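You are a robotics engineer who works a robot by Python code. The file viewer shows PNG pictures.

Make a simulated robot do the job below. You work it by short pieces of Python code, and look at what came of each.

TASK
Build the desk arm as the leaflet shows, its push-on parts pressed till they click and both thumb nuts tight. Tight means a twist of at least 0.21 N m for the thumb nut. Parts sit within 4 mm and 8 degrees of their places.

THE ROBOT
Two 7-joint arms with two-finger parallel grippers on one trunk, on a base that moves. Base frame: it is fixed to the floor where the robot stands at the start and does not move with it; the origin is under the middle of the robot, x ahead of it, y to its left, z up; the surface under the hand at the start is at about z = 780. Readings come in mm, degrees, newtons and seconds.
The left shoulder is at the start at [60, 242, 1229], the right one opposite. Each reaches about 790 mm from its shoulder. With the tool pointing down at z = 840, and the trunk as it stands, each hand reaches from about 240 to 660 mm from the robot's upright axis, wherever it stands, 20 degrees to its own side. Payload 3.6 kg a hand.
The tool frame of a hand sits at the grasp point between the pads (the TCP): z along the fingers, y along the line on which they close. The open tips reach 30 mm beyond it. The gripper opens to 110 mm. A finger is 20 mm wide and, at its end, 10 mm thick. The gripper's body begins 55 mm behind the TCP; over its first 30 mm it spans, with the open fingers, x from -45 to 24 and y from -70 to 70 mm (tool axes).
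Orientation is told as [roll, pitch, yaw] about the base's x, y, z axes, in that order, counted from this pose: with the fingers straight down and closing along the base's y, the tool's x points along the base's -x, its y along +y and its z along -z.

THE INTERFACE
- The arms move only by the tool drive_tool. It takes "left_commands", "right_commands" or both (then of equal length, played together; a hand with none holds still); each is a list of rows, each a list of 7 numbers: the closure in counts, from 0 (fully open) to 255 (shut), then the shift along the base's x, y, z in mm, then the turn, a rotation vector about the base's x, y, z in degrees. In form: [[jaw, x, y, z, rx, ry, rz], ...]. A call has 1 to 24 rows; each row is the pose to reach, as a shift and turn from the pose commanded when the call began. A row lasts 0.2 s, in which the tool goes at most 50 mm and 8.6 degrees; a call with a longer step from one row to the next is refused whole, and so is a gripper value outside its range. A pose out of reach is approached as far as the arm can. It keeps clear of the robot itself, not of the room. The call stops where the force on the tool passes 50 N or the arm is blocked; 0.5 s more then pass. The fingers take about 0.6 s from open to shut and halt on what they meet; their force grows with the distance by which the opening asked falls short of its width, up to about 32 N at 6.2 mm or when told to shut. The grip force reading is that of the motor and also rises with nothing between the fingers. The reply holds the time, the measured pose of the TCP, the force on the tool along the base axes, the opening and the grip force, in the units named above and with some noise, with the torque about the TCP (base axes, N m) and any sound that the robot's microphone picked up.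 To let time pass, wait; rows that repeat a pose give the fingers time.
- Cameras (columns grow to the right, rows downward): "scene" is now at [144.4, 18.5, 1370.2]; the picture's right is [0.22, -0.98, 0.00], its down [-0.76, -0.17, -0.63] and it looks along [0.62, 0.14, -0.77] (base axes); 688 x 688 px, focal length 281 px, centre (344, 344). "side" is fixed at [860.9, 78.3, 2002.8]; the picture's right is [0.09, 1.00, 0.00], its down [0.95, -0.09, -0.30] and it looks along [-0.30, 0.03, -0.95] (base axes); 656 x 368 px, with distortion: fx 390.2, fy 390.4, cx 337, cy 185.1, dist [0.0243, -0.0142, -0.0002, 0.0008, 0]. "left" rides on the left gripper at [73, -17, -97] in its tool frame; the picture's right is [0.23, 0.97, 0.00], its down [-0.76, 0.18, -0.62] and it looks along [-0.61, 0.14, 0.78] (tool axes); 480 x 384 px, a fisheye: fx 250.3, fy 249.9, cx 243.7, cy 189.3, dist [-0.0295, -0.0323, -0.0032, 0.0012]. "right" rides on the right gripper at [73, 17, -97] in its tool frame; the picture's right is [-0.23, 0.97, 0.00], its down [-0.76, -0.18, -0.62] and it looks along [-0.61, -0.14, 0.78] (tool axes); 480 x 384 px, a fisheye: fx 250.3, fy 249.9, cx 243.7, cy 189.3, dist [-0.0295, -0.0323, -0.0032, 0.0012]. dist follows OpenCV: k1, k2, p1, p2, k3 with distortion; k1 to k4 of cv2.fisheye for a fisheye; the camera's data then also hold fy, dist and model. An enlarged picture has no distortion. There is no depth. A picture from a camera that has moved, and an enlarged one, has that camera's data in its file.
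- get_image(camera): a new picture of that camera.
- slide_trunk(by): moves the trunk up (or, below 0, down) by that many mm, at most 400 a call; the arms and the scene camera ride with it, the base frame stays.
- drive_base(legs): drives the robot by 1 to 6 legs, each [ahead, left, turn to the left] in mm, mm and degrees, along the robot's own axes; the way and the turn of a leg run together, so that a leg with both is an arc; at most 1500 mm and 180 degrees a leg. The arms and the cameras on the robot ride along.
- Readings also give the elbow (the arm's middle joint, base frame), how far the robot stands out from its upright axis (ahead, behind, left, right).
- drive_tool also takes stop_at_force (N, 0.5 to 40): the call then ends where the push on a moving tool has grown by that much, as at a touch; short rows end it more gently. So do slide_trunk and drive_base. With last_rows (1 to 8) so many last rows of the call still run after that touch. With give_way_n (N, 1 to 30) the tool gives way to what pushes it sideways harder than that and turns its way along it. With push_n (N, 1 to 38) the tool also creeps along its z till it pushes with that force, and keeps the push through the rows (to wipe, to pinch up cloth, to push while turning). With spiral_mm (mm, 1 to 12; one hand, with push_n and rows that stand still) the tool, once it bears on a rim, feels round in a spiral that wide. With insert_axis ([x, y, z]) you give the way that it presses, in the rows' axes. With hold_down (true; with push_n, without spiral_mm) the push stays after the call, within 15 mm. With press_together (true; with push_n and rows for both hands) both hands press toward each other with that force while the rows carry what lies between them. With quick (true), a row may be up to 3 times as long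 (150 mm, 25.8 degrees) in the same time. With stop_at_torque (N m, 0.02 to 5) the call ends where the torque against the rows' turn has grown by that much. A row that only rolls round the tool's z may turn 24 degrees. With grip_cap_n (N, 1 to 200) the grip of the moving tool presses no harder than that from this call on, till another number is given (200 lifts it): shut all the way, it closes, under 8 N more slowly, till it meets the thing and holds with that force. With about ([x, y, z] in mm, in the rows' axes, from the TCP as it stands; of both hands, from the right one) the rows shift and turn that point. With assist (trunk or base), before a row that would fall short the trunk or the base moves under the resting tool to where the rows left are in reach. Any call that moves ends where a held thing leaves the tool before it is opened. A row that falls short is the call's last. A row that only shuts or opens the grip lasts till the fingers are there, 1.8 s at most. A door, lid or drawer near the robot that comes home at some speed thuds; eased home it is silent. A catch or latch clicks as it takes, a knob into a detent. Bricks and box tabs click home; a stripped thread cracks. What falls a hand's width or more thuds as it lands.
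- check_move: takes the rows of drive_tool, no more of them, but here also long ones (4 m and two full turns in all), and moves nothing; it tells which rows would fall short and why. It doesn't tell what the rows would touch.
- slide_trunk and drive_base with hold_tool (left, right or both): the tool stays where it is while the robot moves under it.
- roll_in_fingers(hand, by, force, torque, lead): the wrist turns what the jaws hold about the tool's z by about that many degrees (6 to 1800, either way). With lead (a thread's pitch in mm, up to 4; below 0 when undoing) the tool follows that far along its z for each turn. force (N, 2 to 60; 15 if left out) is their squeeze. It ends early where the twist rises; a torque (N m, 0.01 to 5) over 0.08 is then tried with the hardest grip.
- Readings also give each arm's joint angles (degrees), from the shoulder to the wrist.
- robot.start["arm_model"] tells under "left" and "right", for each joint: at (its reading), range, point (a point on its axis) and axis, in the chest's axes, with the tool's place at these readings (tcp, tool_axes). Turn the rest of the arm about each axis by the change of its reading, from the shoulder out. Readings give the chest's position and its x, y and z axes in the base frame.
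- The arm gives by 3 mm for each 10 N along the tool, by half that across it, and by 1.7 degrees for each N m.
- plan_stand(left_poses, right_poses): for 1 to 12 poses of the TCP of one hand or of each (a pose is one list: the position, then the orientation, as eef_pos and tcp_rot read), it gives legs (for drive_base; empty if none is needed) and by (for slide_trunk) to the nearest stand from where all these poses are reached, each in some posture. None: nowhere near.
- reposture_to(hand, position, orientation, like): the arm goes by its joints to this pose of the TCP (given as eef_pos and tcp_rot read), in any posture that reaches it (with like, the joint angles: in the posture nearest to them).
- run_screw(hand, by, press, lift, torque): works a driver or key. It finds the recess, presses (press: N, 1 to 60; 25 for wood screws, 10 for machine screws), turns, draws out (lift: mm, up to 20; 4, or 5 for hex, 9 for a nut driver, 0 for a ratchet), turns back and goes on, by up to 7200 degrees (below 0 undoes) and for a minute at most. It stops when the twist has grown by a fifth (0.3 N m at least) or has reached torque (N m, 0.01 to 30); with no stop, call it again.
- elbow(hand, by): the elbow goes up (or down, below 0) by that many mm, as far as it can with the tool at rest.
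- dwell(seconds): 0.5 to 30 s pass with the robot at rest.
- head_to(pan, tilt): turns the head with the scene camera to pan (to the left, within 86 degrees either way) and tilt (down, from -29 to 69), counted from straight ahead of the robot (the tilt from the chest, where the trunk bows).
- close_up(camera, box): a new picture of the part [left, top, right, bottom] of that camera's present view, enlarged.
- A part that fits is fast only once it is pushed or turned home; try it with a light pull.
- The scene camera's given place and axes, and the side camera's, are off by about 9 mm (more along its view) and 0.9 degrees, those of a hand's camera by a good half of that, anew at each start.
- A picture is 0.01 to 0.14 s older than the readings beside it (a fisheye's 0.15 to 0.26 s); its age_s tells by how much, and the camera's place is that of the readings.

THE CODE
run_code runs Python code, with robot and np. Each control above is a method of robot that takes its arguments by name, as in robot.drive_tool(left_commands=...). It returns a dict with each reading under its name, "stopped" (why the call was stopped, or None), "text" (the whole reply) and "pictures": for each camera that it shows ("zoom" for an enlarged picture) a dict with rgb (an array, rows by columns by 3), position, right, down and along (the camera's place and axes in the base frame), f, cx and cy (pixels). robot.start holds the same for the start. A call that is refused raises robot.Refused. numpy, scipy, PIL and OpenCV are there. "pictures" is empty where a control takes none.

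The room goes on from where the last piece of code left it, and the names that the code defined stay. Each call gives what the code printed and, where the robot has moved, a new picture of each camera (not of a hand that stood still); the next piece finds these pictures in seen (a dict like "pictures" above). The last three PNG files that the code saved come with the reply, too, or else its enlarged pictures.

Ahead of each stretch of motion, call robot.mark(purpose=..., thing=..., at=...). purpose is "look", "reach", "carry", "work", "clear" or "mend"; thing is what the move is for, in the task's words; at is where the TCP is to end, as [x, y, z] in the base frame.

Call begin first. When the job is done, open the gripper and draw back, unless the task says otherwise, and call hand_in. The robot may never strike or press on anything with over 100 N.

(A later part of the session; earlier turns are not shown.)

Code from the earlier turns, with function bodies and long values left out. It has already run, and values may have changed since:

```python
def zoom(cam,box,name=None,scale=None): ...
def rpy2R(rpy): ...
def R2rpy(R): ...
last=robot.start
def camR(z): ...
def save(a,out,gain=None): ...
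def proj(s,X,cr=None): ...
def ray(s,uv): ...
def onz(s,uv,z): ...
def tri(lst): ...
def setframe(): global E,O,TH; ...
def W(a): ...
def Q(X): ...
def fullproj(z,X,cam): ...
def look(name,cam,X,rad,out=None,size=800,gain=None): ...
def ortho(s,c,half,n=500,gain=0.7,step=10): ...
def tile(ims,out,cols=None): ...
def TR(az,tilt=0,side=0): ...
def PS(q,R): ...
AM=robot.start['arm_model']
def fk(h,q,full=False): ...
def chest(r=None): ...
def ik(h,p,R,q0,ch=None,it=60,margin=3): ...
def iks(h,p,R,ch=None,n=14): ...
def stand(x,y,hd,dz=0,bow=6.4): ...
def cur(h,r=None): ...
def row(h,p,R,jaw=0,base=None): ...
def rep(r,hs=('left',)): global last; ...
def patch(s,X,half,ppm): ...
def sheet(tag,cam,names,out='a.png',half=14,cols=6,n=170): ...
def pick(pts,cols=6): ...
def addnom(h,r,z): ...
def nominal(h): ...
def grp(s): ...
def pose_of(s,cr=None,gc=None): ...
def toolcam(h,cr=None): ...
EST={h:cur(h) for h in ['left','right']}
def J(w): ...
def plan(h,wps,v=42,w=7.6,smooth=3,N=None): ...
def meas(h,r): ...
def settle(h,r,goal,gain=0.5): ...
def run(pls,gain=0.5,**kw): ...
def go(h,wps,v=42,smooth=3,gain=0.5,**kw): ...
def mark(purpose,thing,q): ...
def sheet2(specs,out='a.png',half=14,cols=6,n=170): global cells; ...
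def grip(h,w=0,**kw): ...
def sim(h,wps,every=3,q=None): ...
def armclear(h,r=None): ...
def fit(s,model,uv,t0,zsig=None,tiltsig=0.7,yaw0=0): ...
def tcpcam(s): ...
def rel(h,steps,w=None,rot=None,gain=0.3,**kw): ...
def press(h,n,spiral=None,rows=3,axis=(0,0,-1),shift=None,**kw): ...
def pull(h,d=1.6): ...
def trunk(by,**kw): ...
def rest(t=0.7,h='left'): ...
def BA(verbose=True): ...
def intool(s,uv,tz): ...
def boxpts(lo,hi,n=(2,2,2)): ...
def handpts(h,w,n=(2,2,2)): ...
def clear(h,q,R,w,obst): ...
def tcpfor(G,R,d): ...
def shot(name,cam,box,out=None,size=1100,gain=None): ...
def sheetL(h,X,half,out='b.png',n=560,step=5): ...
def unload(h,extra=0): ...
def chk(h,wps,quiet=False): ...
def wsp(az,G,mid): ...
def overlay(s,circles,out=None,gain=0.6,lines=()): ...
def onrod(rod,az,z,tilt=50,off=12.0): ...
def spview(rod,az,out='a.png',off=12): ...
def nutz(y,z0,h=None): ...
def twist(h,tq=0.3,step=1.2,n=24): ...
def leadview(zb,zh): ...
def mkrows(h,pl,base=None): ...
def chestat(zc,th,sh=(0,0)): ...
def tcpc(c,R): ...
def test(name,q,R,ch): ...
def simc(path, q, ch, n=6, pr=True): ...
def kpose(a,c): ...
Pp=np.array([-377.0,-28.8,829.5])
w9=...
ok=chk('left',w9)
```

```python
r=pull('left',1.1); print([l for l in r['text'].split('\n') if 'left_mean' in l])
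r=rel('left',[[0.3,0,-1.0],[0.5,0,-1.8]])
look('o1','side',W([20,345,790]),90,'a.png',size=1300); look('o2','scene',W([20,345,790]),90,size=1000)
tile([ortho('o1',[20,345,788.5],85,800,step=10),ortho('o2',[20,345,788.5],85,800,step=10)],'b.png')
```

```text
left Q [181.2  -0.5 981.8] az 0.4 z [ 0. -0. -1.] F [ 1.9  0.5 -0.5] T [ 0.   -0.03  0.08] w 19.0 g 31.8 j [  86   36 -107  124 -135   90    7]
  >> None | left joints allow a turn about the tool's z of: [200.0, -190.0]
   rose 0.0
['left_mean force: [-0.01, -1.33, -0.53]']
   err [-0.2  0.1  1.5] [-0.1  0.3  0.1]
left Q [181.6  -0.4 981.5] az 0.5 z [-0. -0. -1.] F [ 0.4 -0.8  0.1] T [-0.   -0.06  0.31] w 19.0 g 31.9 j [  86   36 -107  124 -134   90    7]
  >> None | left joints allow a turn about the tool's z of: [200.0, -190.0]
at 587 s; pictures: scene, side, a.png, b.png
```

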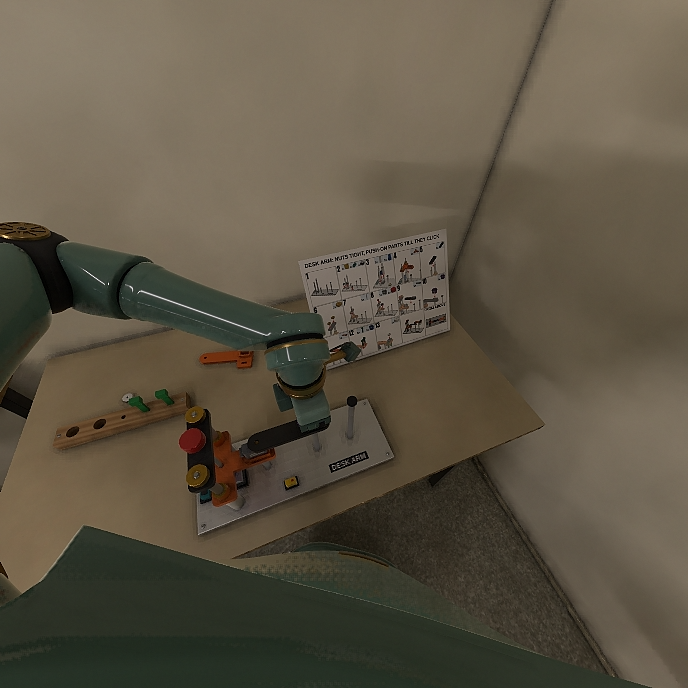

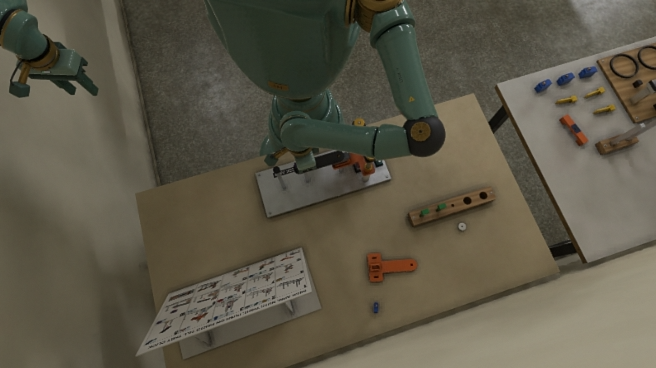

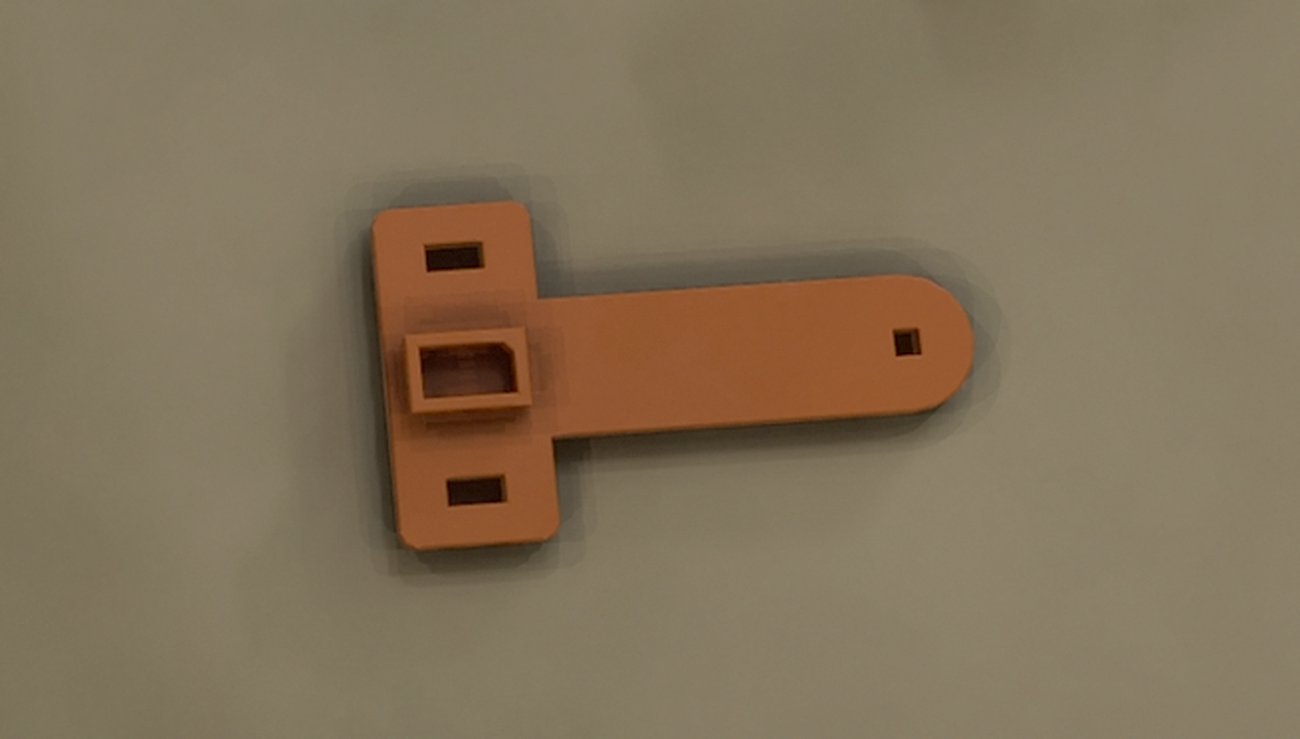

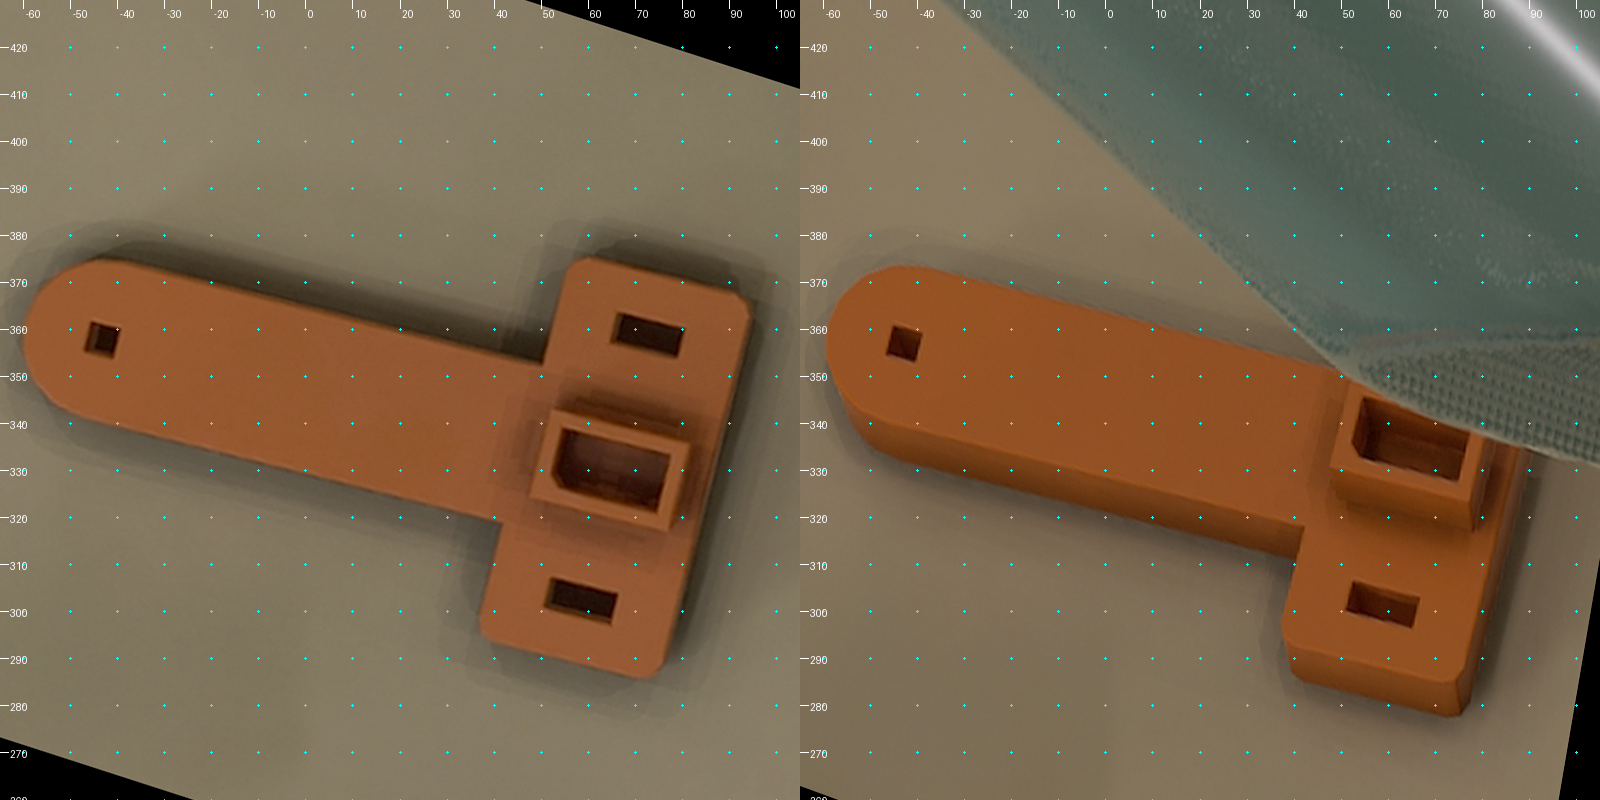

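```python
look('b1','side',W([104,442,800]),30,size=900); tile([ortho('b1',[104,442,802],22,600,step=5)],'b.png')
q0=np.array(last['left_joint angles'])
th0=last['robot x, y, heading'][2]-0.2
for zc in(1200,1166):
    ch=chestat(zc,th0); print('=====',zc,Q(ch[0]+ch[1]@np.array(AM['left']['point'][1])).round())
    dz=zc-1295
    q=simc([([182,0,982],TR(0)),([182,0,1020],TR(0)),([60,200,1020],TR(-8)),([-20,300,880-dz],TR(-14))],q0,chest())
    q=simc([([-20,320,880],TR(-14)),([-33,355,850],TR(-14)),([-33,355,811.5],TR(-14)),([0,300,900],TR(-14)),([120,120,1030],TR(-5)),([203,0,1030],TR(0)),([203,0,1001],TR(0))],q,ch)
    for tl in(25,):
        R=TR(70,tl); Pb=np.array([104,442,789])-30*(E@R[:,2])+10*(E@R[:,0])
        print(' blue',tl)
        R2=TR(180,tl); Pb2=np.array([305,0,989])-30*(E@R2[:,2])+10*(E@R2[:,0])
        q2=simc([([203,0,1001],TR(0)),([200,20,1040],TR(5)),([130,250,950],TR(45,15)),(Pb+[0,-10,40],R),(Pb,R),([120,300,950],TR(85,15)),([220,80,1060],TR(130,15)),(Pb2+[0,0,20],R2),(Pb2,R2)],q,ch)
```

```text
===== 1200 [ -59. -159. 1200.]
   [ 182    0 1020] [  90.   37. -105.  126. -130.   93.    6.] 0.0003 [ -68.  131. 1275.]
   [  60  200 1020] [  97.   61. -111.  105. -118.   86.  -47.] 0.0001 [-198.  105. 1300.]
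   [-20 300 975] [  91.   61. -112.   78. -108.   78.  -77.] 0.0001 [-199.  105. 1281.]
   [-33 355 850] [  90.   58. -110.   65. -103.   75.  -87.] 0.001 [-171.  132. 1163.]
   [-33. 355. 812.] [  85.   55. -108.   59. -100.   71.  -88.] 0.0004 [-156.  133. 1141.]
   [  0 300 900] [  99.   65. -111.   87. -112.   82.  -73.] 0.0 [-202.  120. 1191.]
   [ 120  120 1030] [ 113.   58. -103.  124. -116.  103.  -29.] 0.0001 [-168.  132. 1241.]
   [ 203    0 1030] [ 108.   35.  -95.  130. -116.  103.    5.] 0.0 [ -43.  151. 1241.]
   [ 203    0 1001] [ 105.   34.  -98.  130. -120.  100.    7.] 0.0002 [ -41.  153. 1224.]
 blue 25
   [ 200   20 1040] [ 109.   37.  -95.  128. -115.  104.    5.] 0.0005 [ -58.  151. 1245.]
   [130 250 950] [  95.   60.  -97.  106. -127.   81.   13.] 0.0001 [-177.  131. 1183.]
   [103. 429. 860.] [  81.   44.  -91.   57. -123.   58.   17.] 0.0004 [-101.  142. 1125.]
   [103. 439. 820.] [  76.   38.  -89.   44. -118.   53.   12.] 0.0001 [ -71.  138. 1100.]
   [120 300 950] [  95.   54.  -97.   94. -134.   89.   45.] 0.0 [-147.  141. 1184.]
   [ 220   80 1060] [ 106.   30.  -89.  115. -138.  133.  108.] 0.0001 [ -17.  150. 1234.]
   [ 309.   -0. 1040.] [  99.    4.  -88.   87. -141.  151.  146.] 0.0 [ 117.  100. 1203.]
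   [ 309.   -0. 1020.] [  97.    4.  -89.   87. -142.  150.  147.] 0.0 [ 117.  100. 1188.]
===== 1166 [ -52. -150. 1166.]
   [ 182    0 1020] [  90.   37. -105.  126. -130.   93.    6.] 0.0003 [ -68.  131. 1275.]
   [  60  200 1020] [  97.   61. -111.  105. -118.   86.  -47.] 0.0001 [-198.  105. 1300.]
   [ -20  300 1009] [  96.   63. -112.   81. -109.   83.  -78.] 0.0 [-207.  101. 1295.]
   [-33 355 850] [  98.   63. -110.   72. -107.   80.  -86.] 0.0008 [-185.  133. 1146.]
   [-33. 355. 812.] [  92.   60. -109.   67. -104.   74.  -86.] 0.0003 [-174.  136. 1128.]
   [  0 300 900] [ 106.   68. -111.   92. -114.   88.  -74.] 0.0 [-212.  119. 1168.]
   [ 120  120 1030] [ 119.   59. -100.  126. -114.  108.  -31.] 0.0001 [-169.  136. 1219.]
   [ 203    0 1030] [ 114.   35.  -91.  131. -112.  106.    5.] 0.0 [ -40.  157. 1225.]
   [ 203    0 1001] [ 110.   35.  -94.  132. -116.  104.    7.] 0.0002 [ -38.  160. 1208.]
 blue 25
   [ 200   20 1040] [ 115.   38.  -91.  129. -111.  108.    4.] 0.0005 [ -55.  157. 1229.]
   [130 250 950] [ 101.   62.  -96.  109. -126.   86.   12.] 0.0001 [-181.  135. 1163.]
   [103. 429. 860.] [  87.   49.  -92.   66. -125.   63.   19.] 0.0002 [-117.  151. 1110.]
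   [103. 439. 820.] [  82.   45.  -91.   56. -122.   57.   17.] 0.0006 [ -96.  150. 1088.]
   [120 300 950] [ 101.   57.  -96.   99. -134.   95.   43.] 0.0 [-153.  147. 1163.]
   [ 220   80 1060] [ 112.   30.  -87.  116. -135.  137.  106.] 0.0001 [ -14.  156. 1220.]
   [ 309.   -0. 1040.] [ 105.    4.  -86.   89. -140.  156.  145.] 0.0 [ 122.  109. 1191.]
   [ 309.   -0. 1020.] [ 102.    4.  -87.   90. -141.  154.  146.] 0.0001 [ 122.  110. 1175.]
at 587 s; pictures: b.png
```

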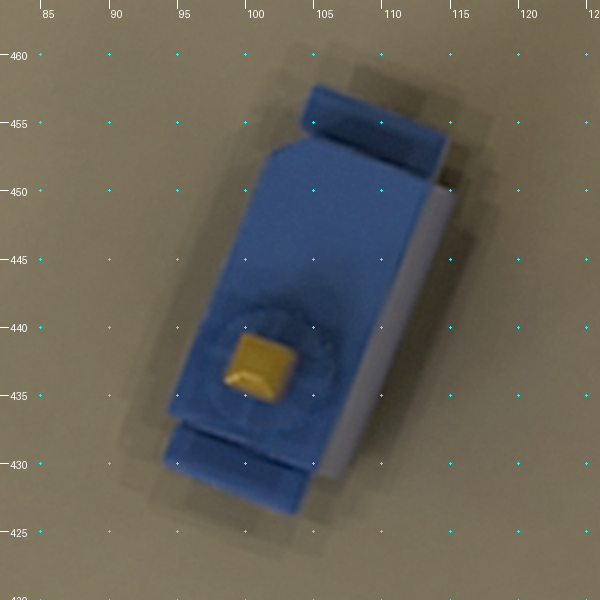

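```python
azo=-14.0; ho=np.array([np.cos(np.radians(azo)),np.sin(np.radians(azo)),0]); Po=np.array([-43,357.5,811.6])+10*ho; print(Po)
p0=Q(EST['left'][0])
w10=[(p0+[0,0,34],TR(0),36,25),([110,130,1020],TR(-5),50),([Po[0],Po[1],985],TR(azo),54)]
if chk('left',w10):
    mark('clear','purple servo',p0+[0,0,34]); grip('left',34)
    mark('reach','orange link',Po)
    go('left',w10); trunk(-120); armclear('left'); rest(0.8)
    look('held','left',W([0,350,790]),75); print('tcp',Q(tcpcam('held')[0]).round(1))
    tile([ortho('held',[0,345,788.5],65,900,step=10)],'b.png')
    look('sv','scene',W([190,0,965]),40,'a.png',size=800); look('sv2','side',W([190,0,965]),30,size=800)
    tile([ortho('sv',[193,0,978],15,450,step=5),ortho('sv2',[193,0,978],15,450,step=5)],'c.png')
```

```text
[-33.3  355.08 811.6 ]
left 14 rows: every row is in reach
   err [0.3 0.1 0.6] [-0.1  0.2  0.1]
left Q [182.   -0.4 981.1] az 0.5 z [-0. -0. -1.] F [ 0.1  0.8 -0.1] T [-0.01  0.   -0.02] w 33.9 g 0.1 j [  86   36 -107  123 -134   90    7]
  >> None | left joints allow a turn about the tool's z of: [200.0, -190.0]
   err [0.4 0.5 0.8] [ 0.  -0.3 -0.2]
left Q [-32.9 355.6 985.8] az -14.2 z [ 0.01  0.   -1.  ] F [ 0.5 -0.  -0.1] T [0.   0.01 0.03] w 53.9 g 0.1 j [  89   55 -108   59 -104   82  -93]
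  >> None | left joints allow a turn about the tool's z of: [80.0, -270.0]
left Q [-32.7 354.5 865.5] az -14.3 z [-0. -0. -1.] F [ 1.1 -0.7  1.1] T [-0.   -0.01 -0.03] w 53.9 g 0.0 j [  88   63  -96   71 -115   87  -89]
right Q [ 628.5 -239.7 1100.4] az 69.8 z [ 0.  0. -1.] F [-0.1 -0.2 -0.2] T [ 0.   -0.03 -0.04] w 41.8 g 0.0 j [ 112   81  -81  122 -128  137  -21]
chest [ 140. -300. 1178.] bow 8.9 shoulder [ -54. -155. 1175.]
elbow [-192.  128. 1141.] wrist [ -32.  354. 1057.] forearm axis to rods [291. 230.]
   err [-0.5  1.6  1.6] [-0.1  0.   0. ]
left Q [-33.2 356.1 867.1] az -14.3 z [-0. -0. -1.] F [ 0.   0.1 -0.2] T [ 0.02 -0.02  0.02] w 53.9 g 0.1 j [  88   63  -96   71 -115   87  -89]
tcp [-33.  355.5 866.5]
at 594 s; pictures: scene, right, left, side, b.png, a.png, c.png
```

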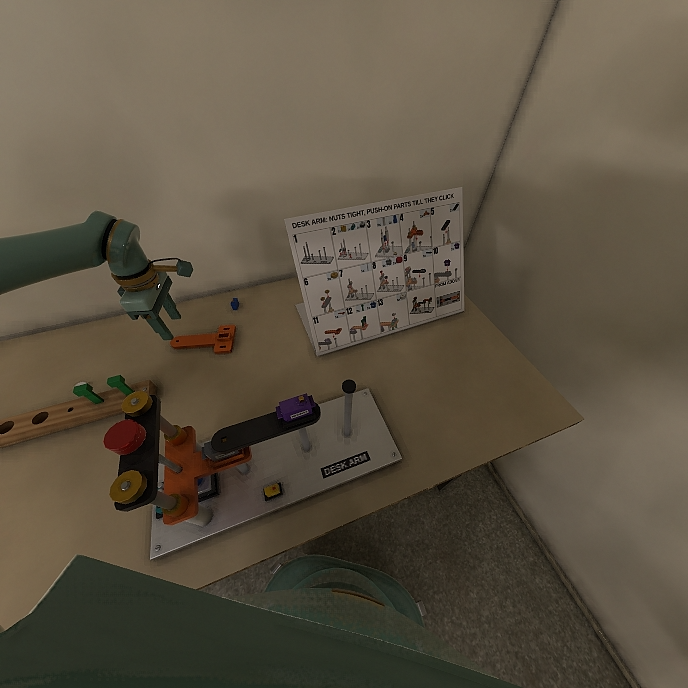

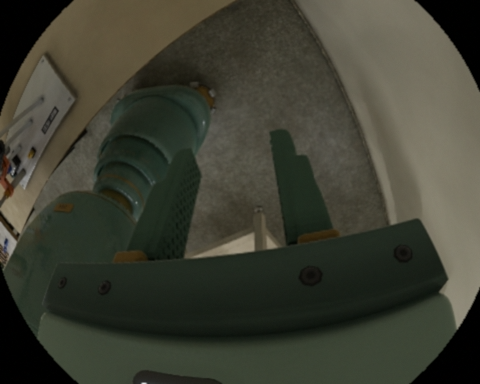

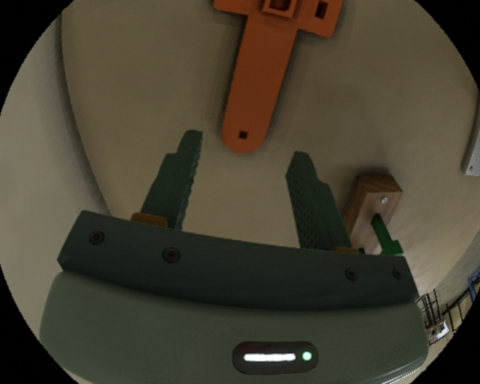

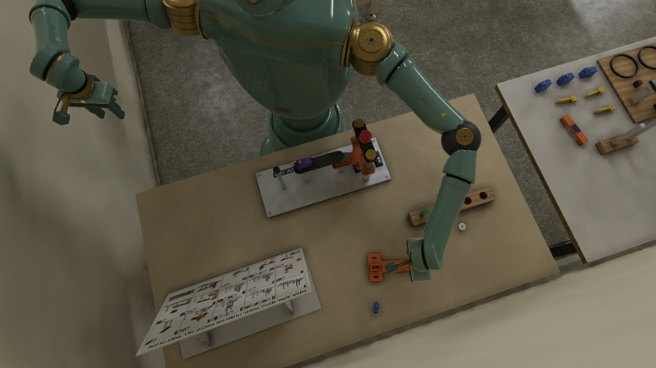

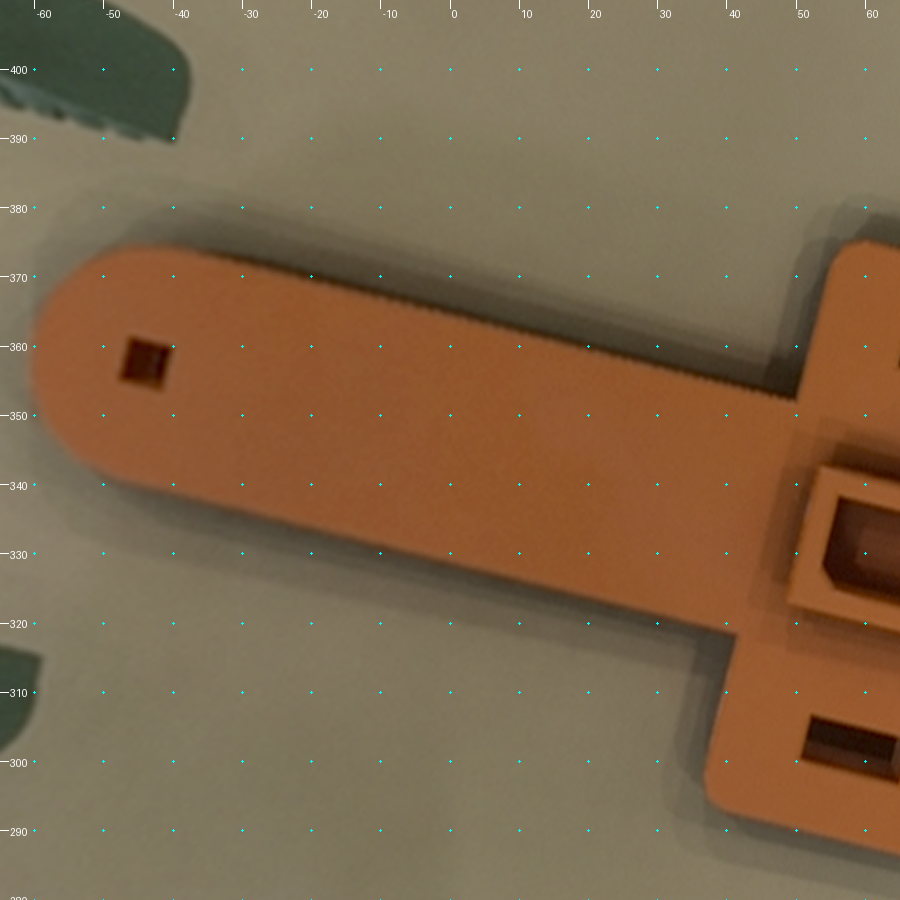

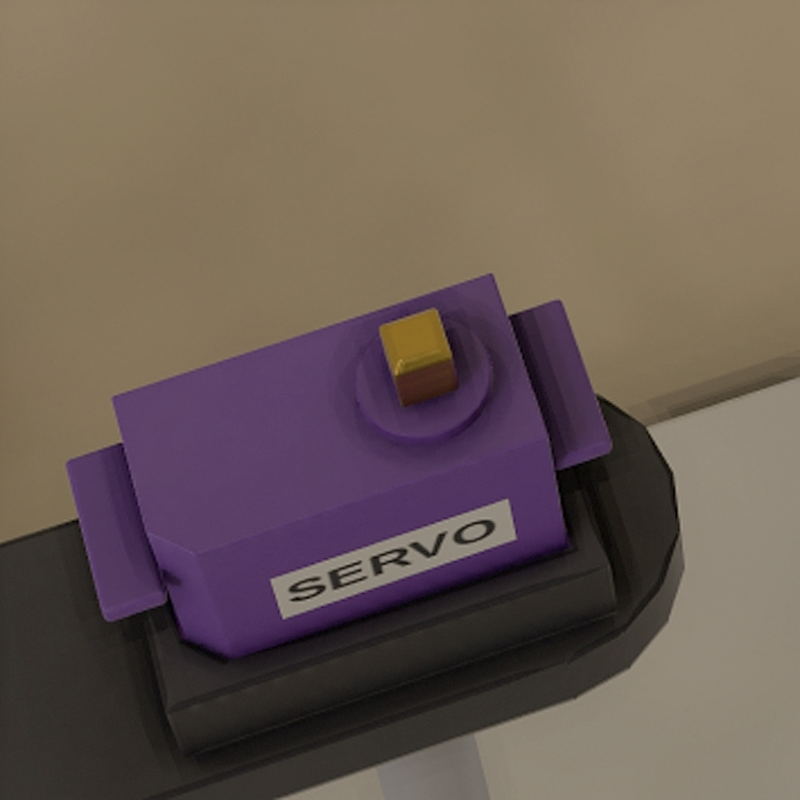

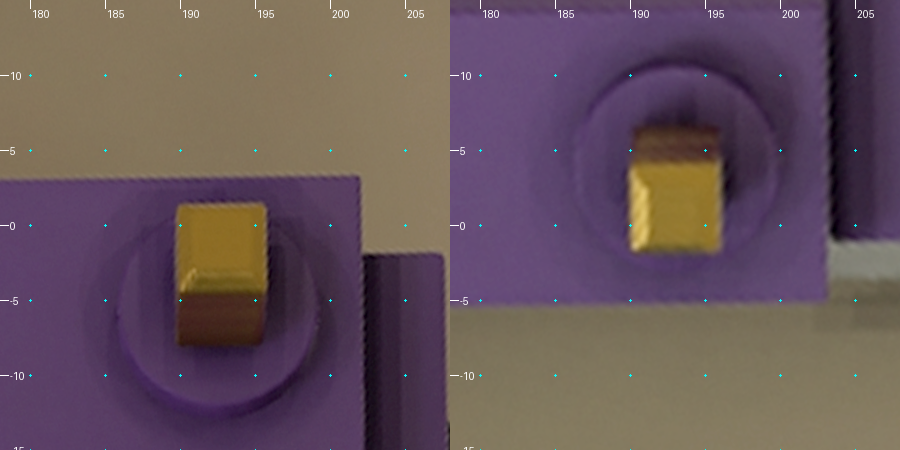

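```python
Po=np.array([-34.2,355.0,811.8])
w11=[(Po+[0,0,14],TR(-14.2),48,25),(Po,TR(-14.2),44,7)]
if chk('left',w11):
    go('left',w11); grip('left',0)
    look('held','left',W([-20,352,790]),50); print('tcp',Q(tcpcam('held')[0]).round(1))
    tile([ortho('held',[-25,353,788.5],35,700,step=5)],'b.png')
    op,oR=EST['left']
```

```text
left 6 rows: every row is in reach
   err [ 1.1 -0.3 -1.2] [ 0.5 -0.1 -0.2]
left Q [-33.1 354.7 810.6] az -14.4 z [ 0.    0.01 -1.  ] F [ 0.8 -0.7  0.4] T [-0.02  0.   -0.01] w 44.9 g 0.1 j [  80   60  -95   66 -112   78  -88]
  >> None | left joints allow a turn about the tool's z of: [80.0, -270.0]
   err [ 0.3  0.1 -0.8] [ 0.4  0.1 -0.1]
left Q [-33.4 354.9 810.4] az -14.4 z [-0.    0.01 -1.  ] F [-0.2 -0.1  0.2] T [-0.    0.03 -0.01] w 33.1 g 31.8 j [  80   60  -95   66 -112   78  -88]
  >> None | left joints allow a turn about the tool's z of: [80.0, -270.0]
tcp [-33.6 354.9 811. ]
at 596 s; pictures: scene, left, side, b.png
```

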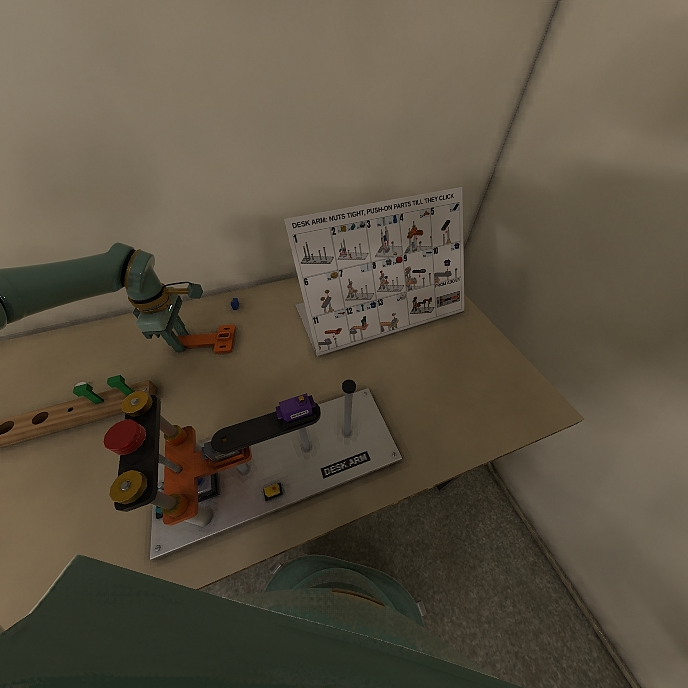

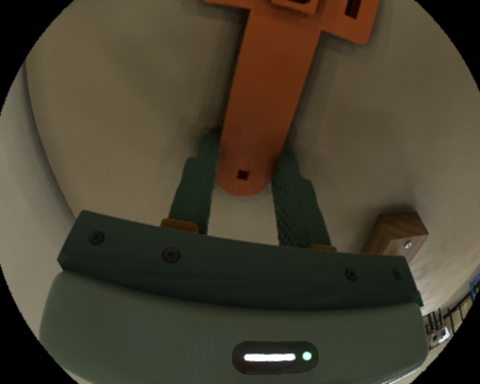

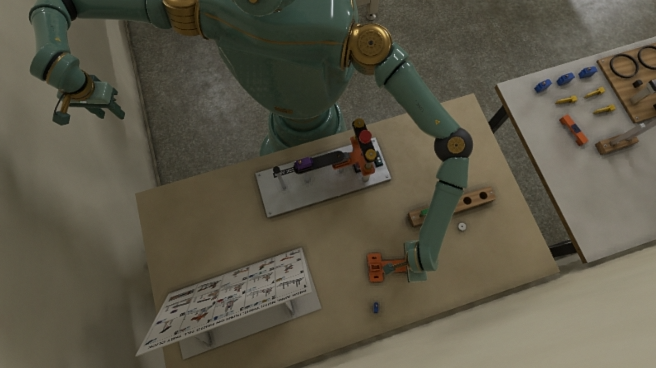

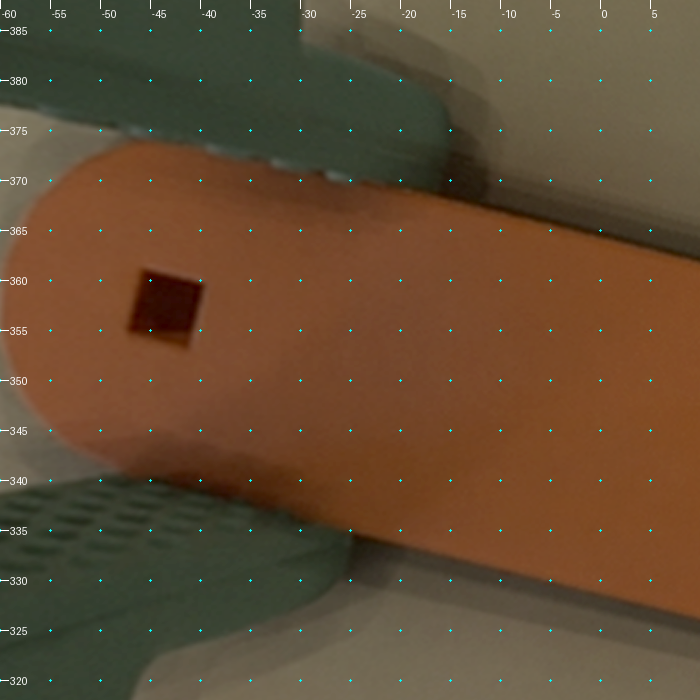

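```python
og=oR.T@(W([-43.4,357.2,779.5])-op); print(og)
w12=[([-30,350,845],TR(-14),None,22),([20,280,930],TR(-12)),([130,120,1035],TR(-4)),([203,3,1036],TR(0)),([203,0.1,1020],TR(0),None,12)]
ok=chk('left',w12); q=sim('left',w12,4)
if ok:
    mark('carry','orange link',[203,0,1001])
    go('left',w12,v=36); armclear('left'); rest(0.8)
    hq=Q(EST['left'][0]+EST['left'][1]@og); print('hole',hq.round(1))
    look('held','left',W([215,0,990]),55,'a.png',size=900); print('tcp',Q(tcpcam('held')[0]).round(1))
    look('sc','scene',W([250,0,990]),90,'c.png',size=1100)
    tile([ortho('held',[200,0,hq[2]+9],25,500,step=5),ortho('held',[78,0,930],25,500,step=5,gain=0.5),ortho('sc',[305,0,hq[2]+9],50,500,step=10)],'b.png')
```

```text
[-10.07   0.37  31.47]
left 17 rows: every row is in reach
0 [-33. 354. 818.] [  81.   60.  -95.   66. -113.   80.  -88.] e0.000 [-178.  128. 1118.]
4 [ 10. 295. 910.] [  93.   68.  -96.   92. -121.   94.  -74.] e0.000 [-212.  117. 1158.]
8 [ 87. 183. 994.] [ 102.   65.  -92.  117. -124.  110.  -48.] e0.000 [-197.  125. 1182.]
12 [ 169.   57. 1036.] [ 103.   46.  -84.  129. -122.  117.  -15.] e0.000 [-101.  156. 1195.]
16 [ 203.    0. 1020.] [  99.   35.  -83.  131. -124.  117.   -0.] e0.000 [ -37.  159. 1181.]
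   err [ 0.2 -0.2  0.5] [-0.2 -0.3 -0.2]
left Q [ 203.2   -0.1 1020.5] az -0.2 z [ 0.01 -0.   -1.  ] F [ 0.6 -0.2 -0.2] T [-0.01  0.03  0.  ] w 33.1 g 32.2 j [  98   34  -82  131 -125  117    0]
  >> None | left joints allow a turn about the tool's z of: [180.0, -200.0]
elbow [ -40.  158. 1180.] wrist [ 202.    0. 1211.] forearm axis to rods [243. 195.]
   err [0.  0.  0.5] [-0.1 -0.1 -0.1]
left Q [ 203.2    0.1 1020.7] az -0.2 z [ 0.01 -0.   -1.  ] F [ 0.2 -0.5 -0.5] T [ 0.01  0.01 -0.02] w 33.1 g 31.7 j [  98   35  -82  131 -125  117    0]
hole [193.2  -0.4 989. ]
tcp [ 203.2    0.  1020.5]
at 601 s; pictures: scene, left, side, a.png, c.png, b.png
```

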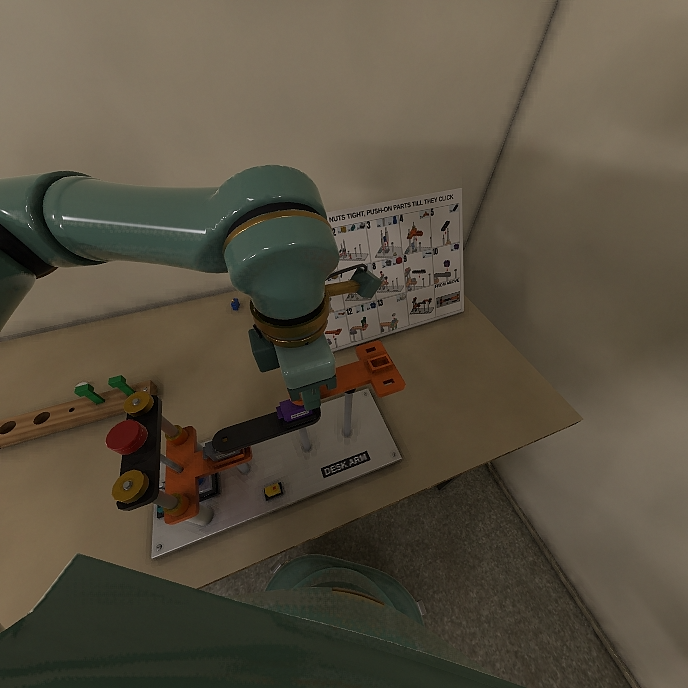

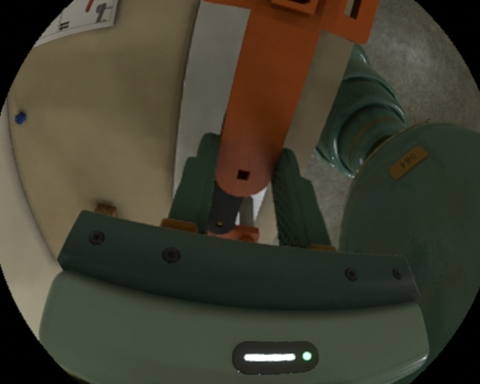

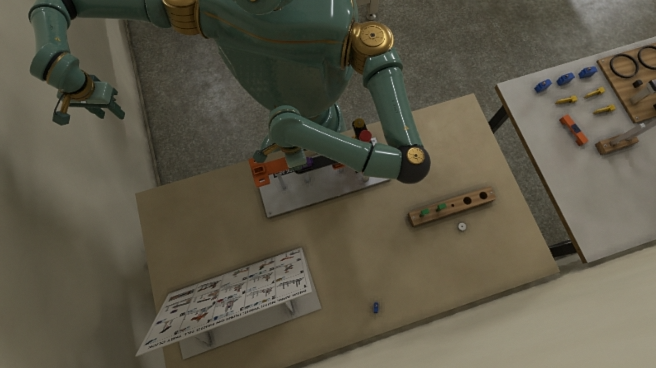

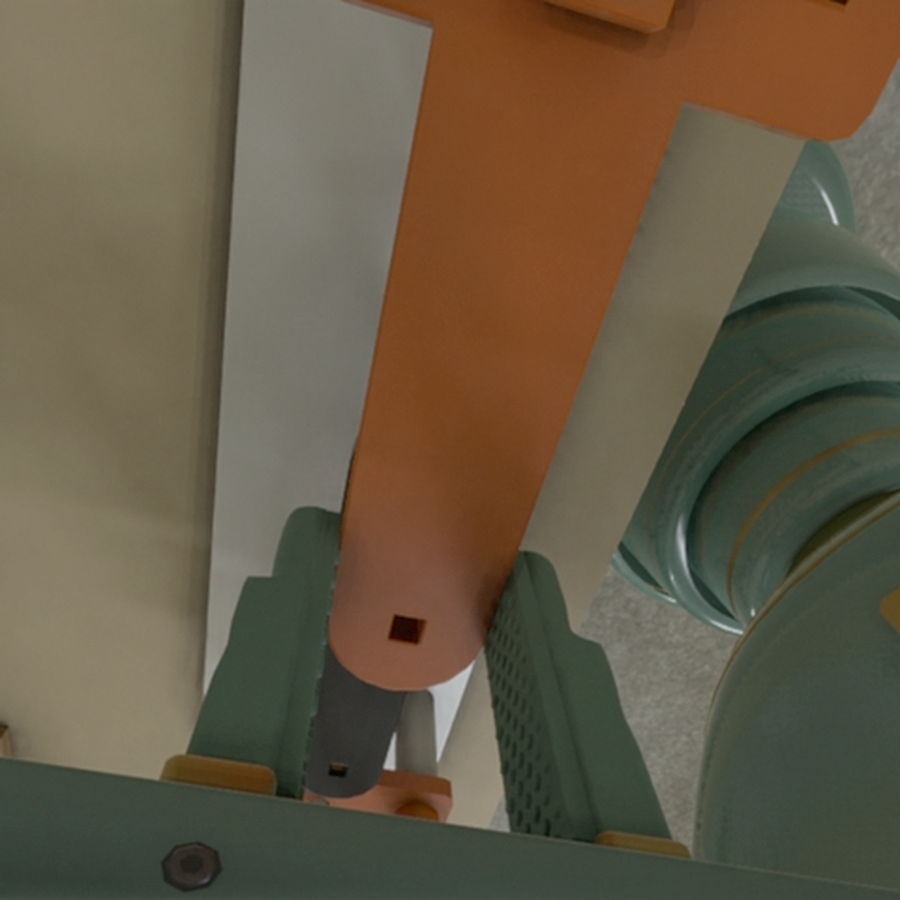

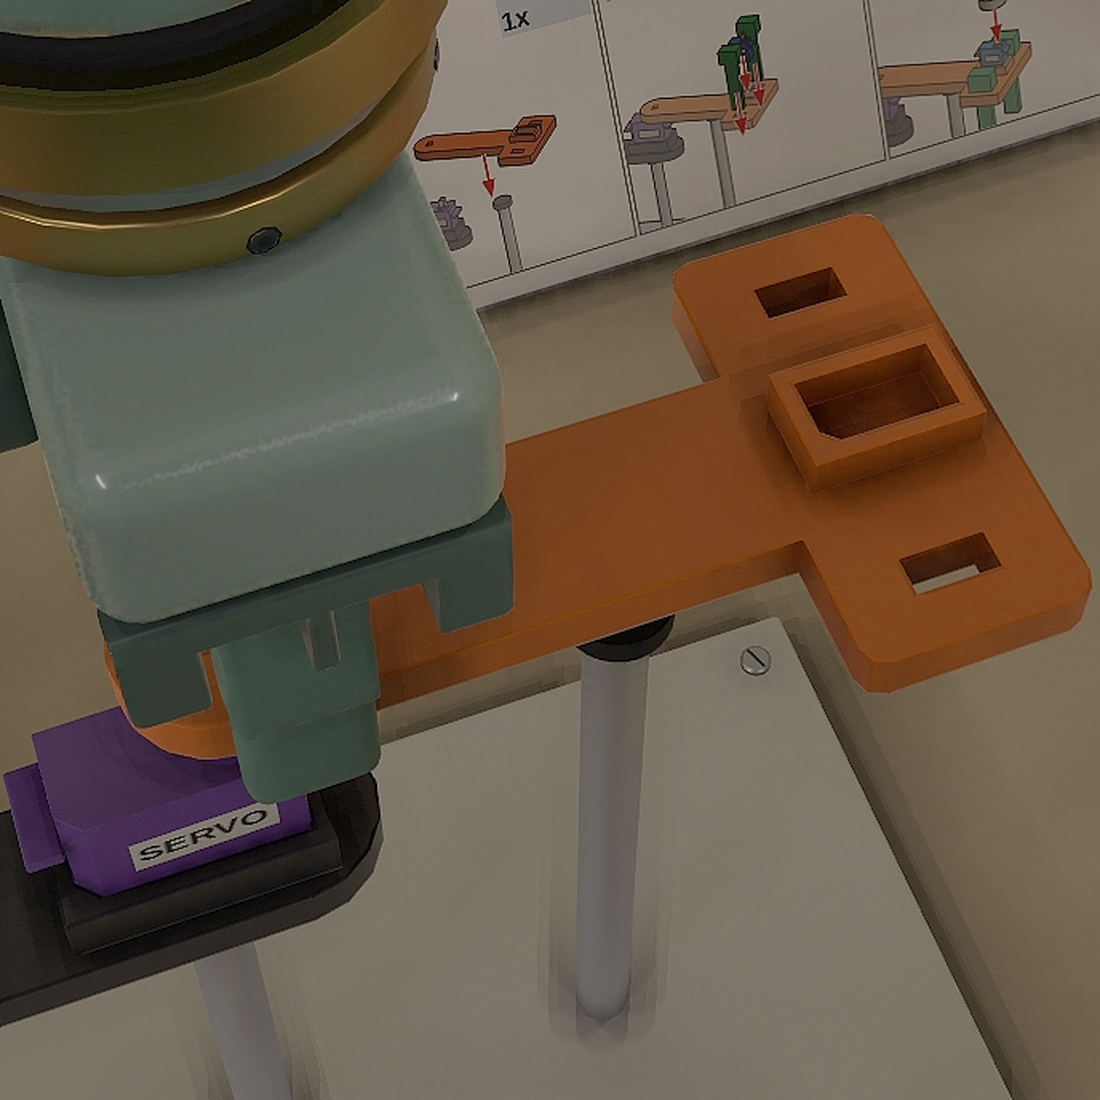

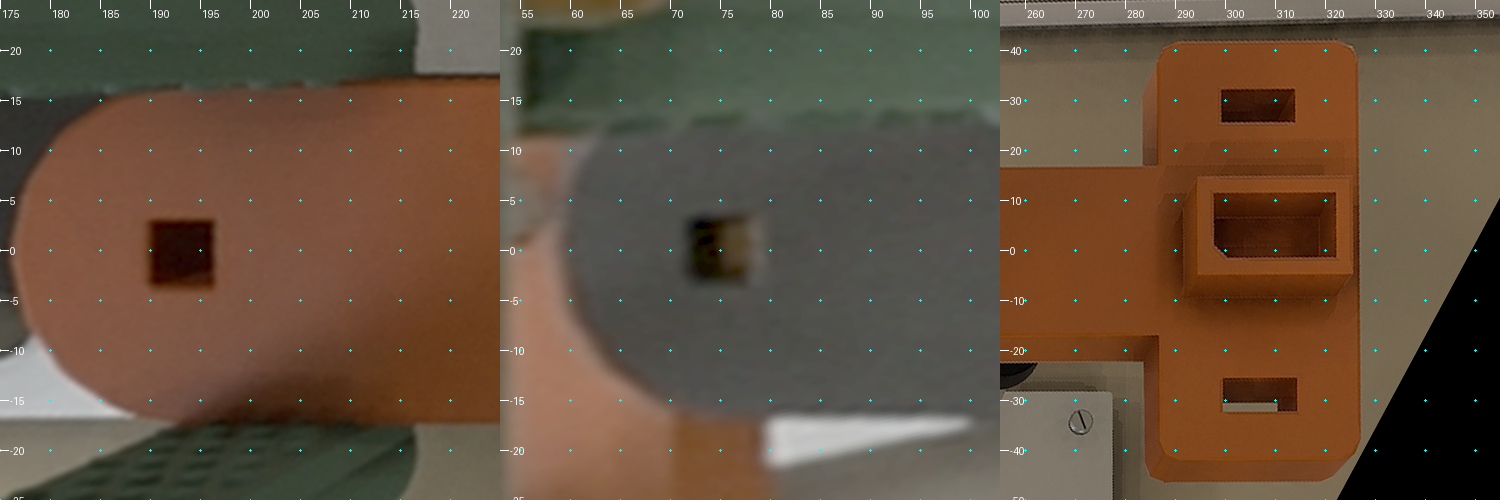

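```python
mark('work','orange link',[202.9,0.5,1001])
r=rel('left',[[-0.2,0.5,-v] for v in(4,8,11,13.5,16,18.5,21,23)],stop_at_force=6)
print('hole',Q(EST['left'][0]+EST['left'][1]@og).round(1))
look('held','left',W([195,0,980]),30,'a.png',size=600)
```

```text
err [-0.9 -0.5  2.8] [ 0.4  0.  -0. ]
left Q [ 202.     0.  1000.3] az -0.2 z [ 0.  0. -1.] F [-1.4 -0.5  1.7] T [ 0.1  -0.07  0.06] w 33.1 g 31.8 j [  96   35  -85  132 -128  116    1]
  >> stopped in row 8 (left hand): the force on the tool changed by as much as was asked; the commanded pose now lies on the row's line, as far along as the tool got | left joints allow a turn about the tool's z of: [180.0, -200.0] / heard: snap / stopped in row 8 (left hand): the force on the tool changed by as much as was asked; the commanded pose now lies on the row's line, as far along as the tool got
hole [192.1  -0.2 968.8]
at 603 s; pictures: scene, left, side, a.png
```

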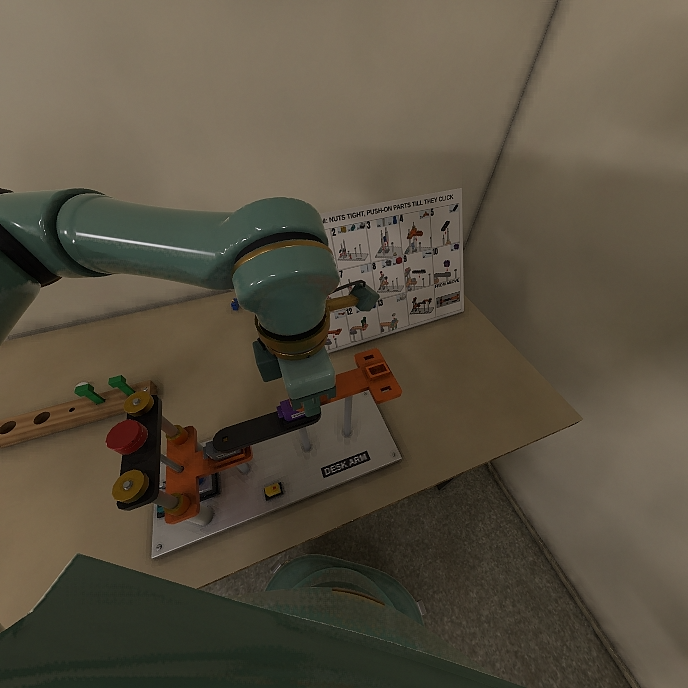

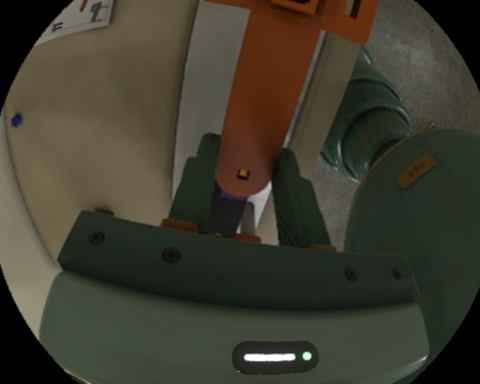

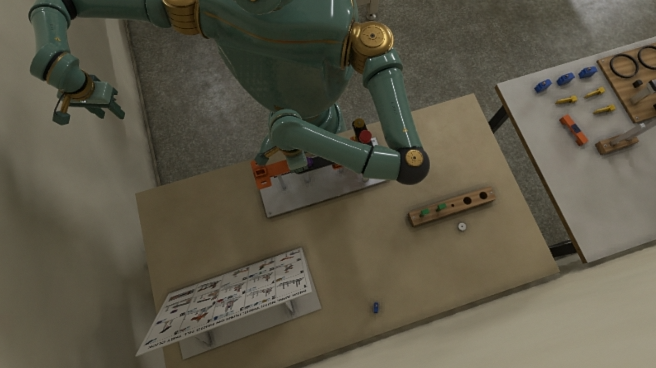

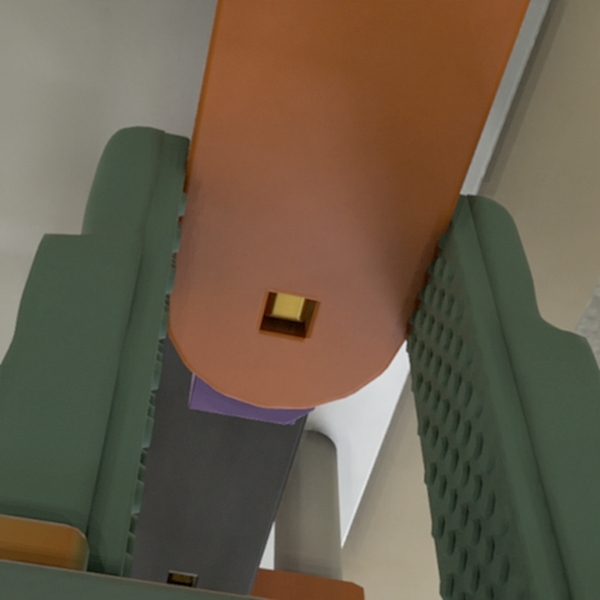

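```python
r=pull('left',2.0); print([l for l in r['text'].split('\n') if 'left_mean' in l])
r=rel('left',[[0.2,0,-1.2],[0.3,0,-2.2]])
tl=20; azb=70.0
Rb=TR(azb,tl); Pb=np.array([104,442,789.5])-30*(E@Rb[:,2])+ (10*(E@Rb[:,0]))
print(Pb)
p0=Q(EST['left'][0])
w13=[(p0+[0,0,30],TR(0),48,25),([185,60,1035],TR(12,3),44),([130,260,950],TR(48,14),36),(Pb+[-4,-12,45],Rb,32),(Pb+[0,0,22],Rb,32,15)]
chk('left',w13+[(Pb,Rb,30)]); q=sim('left',w13+[(Pb,Rb,30)],3)
R2=TR(180,tl); Pb2=np.array([305,0,989])-30*(E@R2[:,2])+10*(E@R2[:,0])
q2=simc([(Pb,Rb),([120,300,950],TR(85,15)),([220,80,1060],TR(130,15)),(Pb2+[0,0,20],R2),(Pb2,R2)],q,chest())
```

```text
left Q [ 202.2   -1.5 1002.6] az -0.1 z [ 0.  0. -1.] F [ 0.  -0.8 -1.1] T [0.01 0.04 0.01] w 33.1 g 32.3 j [  97   35  -84  132 -127  116    1]
  >> None | left joints allow a turn about the tool's z of: [180.0, -200.0] / heard: pop
   rose 2.3
['left_mean force: [-0.19, 0.17, -1.11]']
   err [0.5 2.4 1.6] [ 0.1  0.1 -0. ]
left Q [ 203.1    0.9 1002. ] az -0.1 z [-0.  0. -1.] F [-0.7 -0.1  2.6] T [0.   0.11 0.  ] w 33.1 g 31.9 j [  97   35  -85  131 -127  116    0]
  >> None | left joints allow a turn about the tool's z of: [180.0, -200.0]
[103.7  441.19 821.11]
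left 18 rows: every row is in reach
0 [ 203.   -1. 1008.] [  97.   34.  -84.  131. -126.  116.    0.] e0.000 [ -38.  158. 1174.]
3 [ 186.   58. 1029.] [  99.   44.  -81.  128. -126.  116.   -1.] e0.000 [ -92.  157. 1183.]
6 [156. 164. 991.] [  92.   56.  -81.  119. -132.  106.    2.] e0.000 [-156.  142. 1158.]
9 [129. 269. 945.] [  84.   59.  -79.  103. -134.   93.    7.] e0.000 [-172.  133. 1135.]
12 [110. 374. 893.] [  78.   52.  -77.   77. -134.   81.    8.] e0.000 [-139.  140. 1109.]
15 [102. 437. 844.] [  75.   40.  -74.   50. -131.   71.    4.] e0.000 [ -81.  143. 1084.]
17 [104. 441. 821.] [  74.   37.  -73.   43. -130.   67.    1.] e0.000 [ -64.  141. 1074.]
   [120 300 950] [  85.   55.  -79.   97. -144.  102.   37.] 0.0 [-152.  141. 1136.]
   [ 220   80 1060] [ 100.   29.  -79.  115. -153.  151.   95.] 0.0001 [ -10.  155. 1190.]
   [ 306.   -0. 1041.] [  96.    6.  -79.   93. -155.  163.  139.] 0.0007 [ 109.  112. 1168.]
   [ 306.   -0. 1021.] [  93.    6.  -79.   94. -157.  161.  140.] 0.0001 [ 108.  111. 1151.]
at 604 s; pictures: scene, side
```

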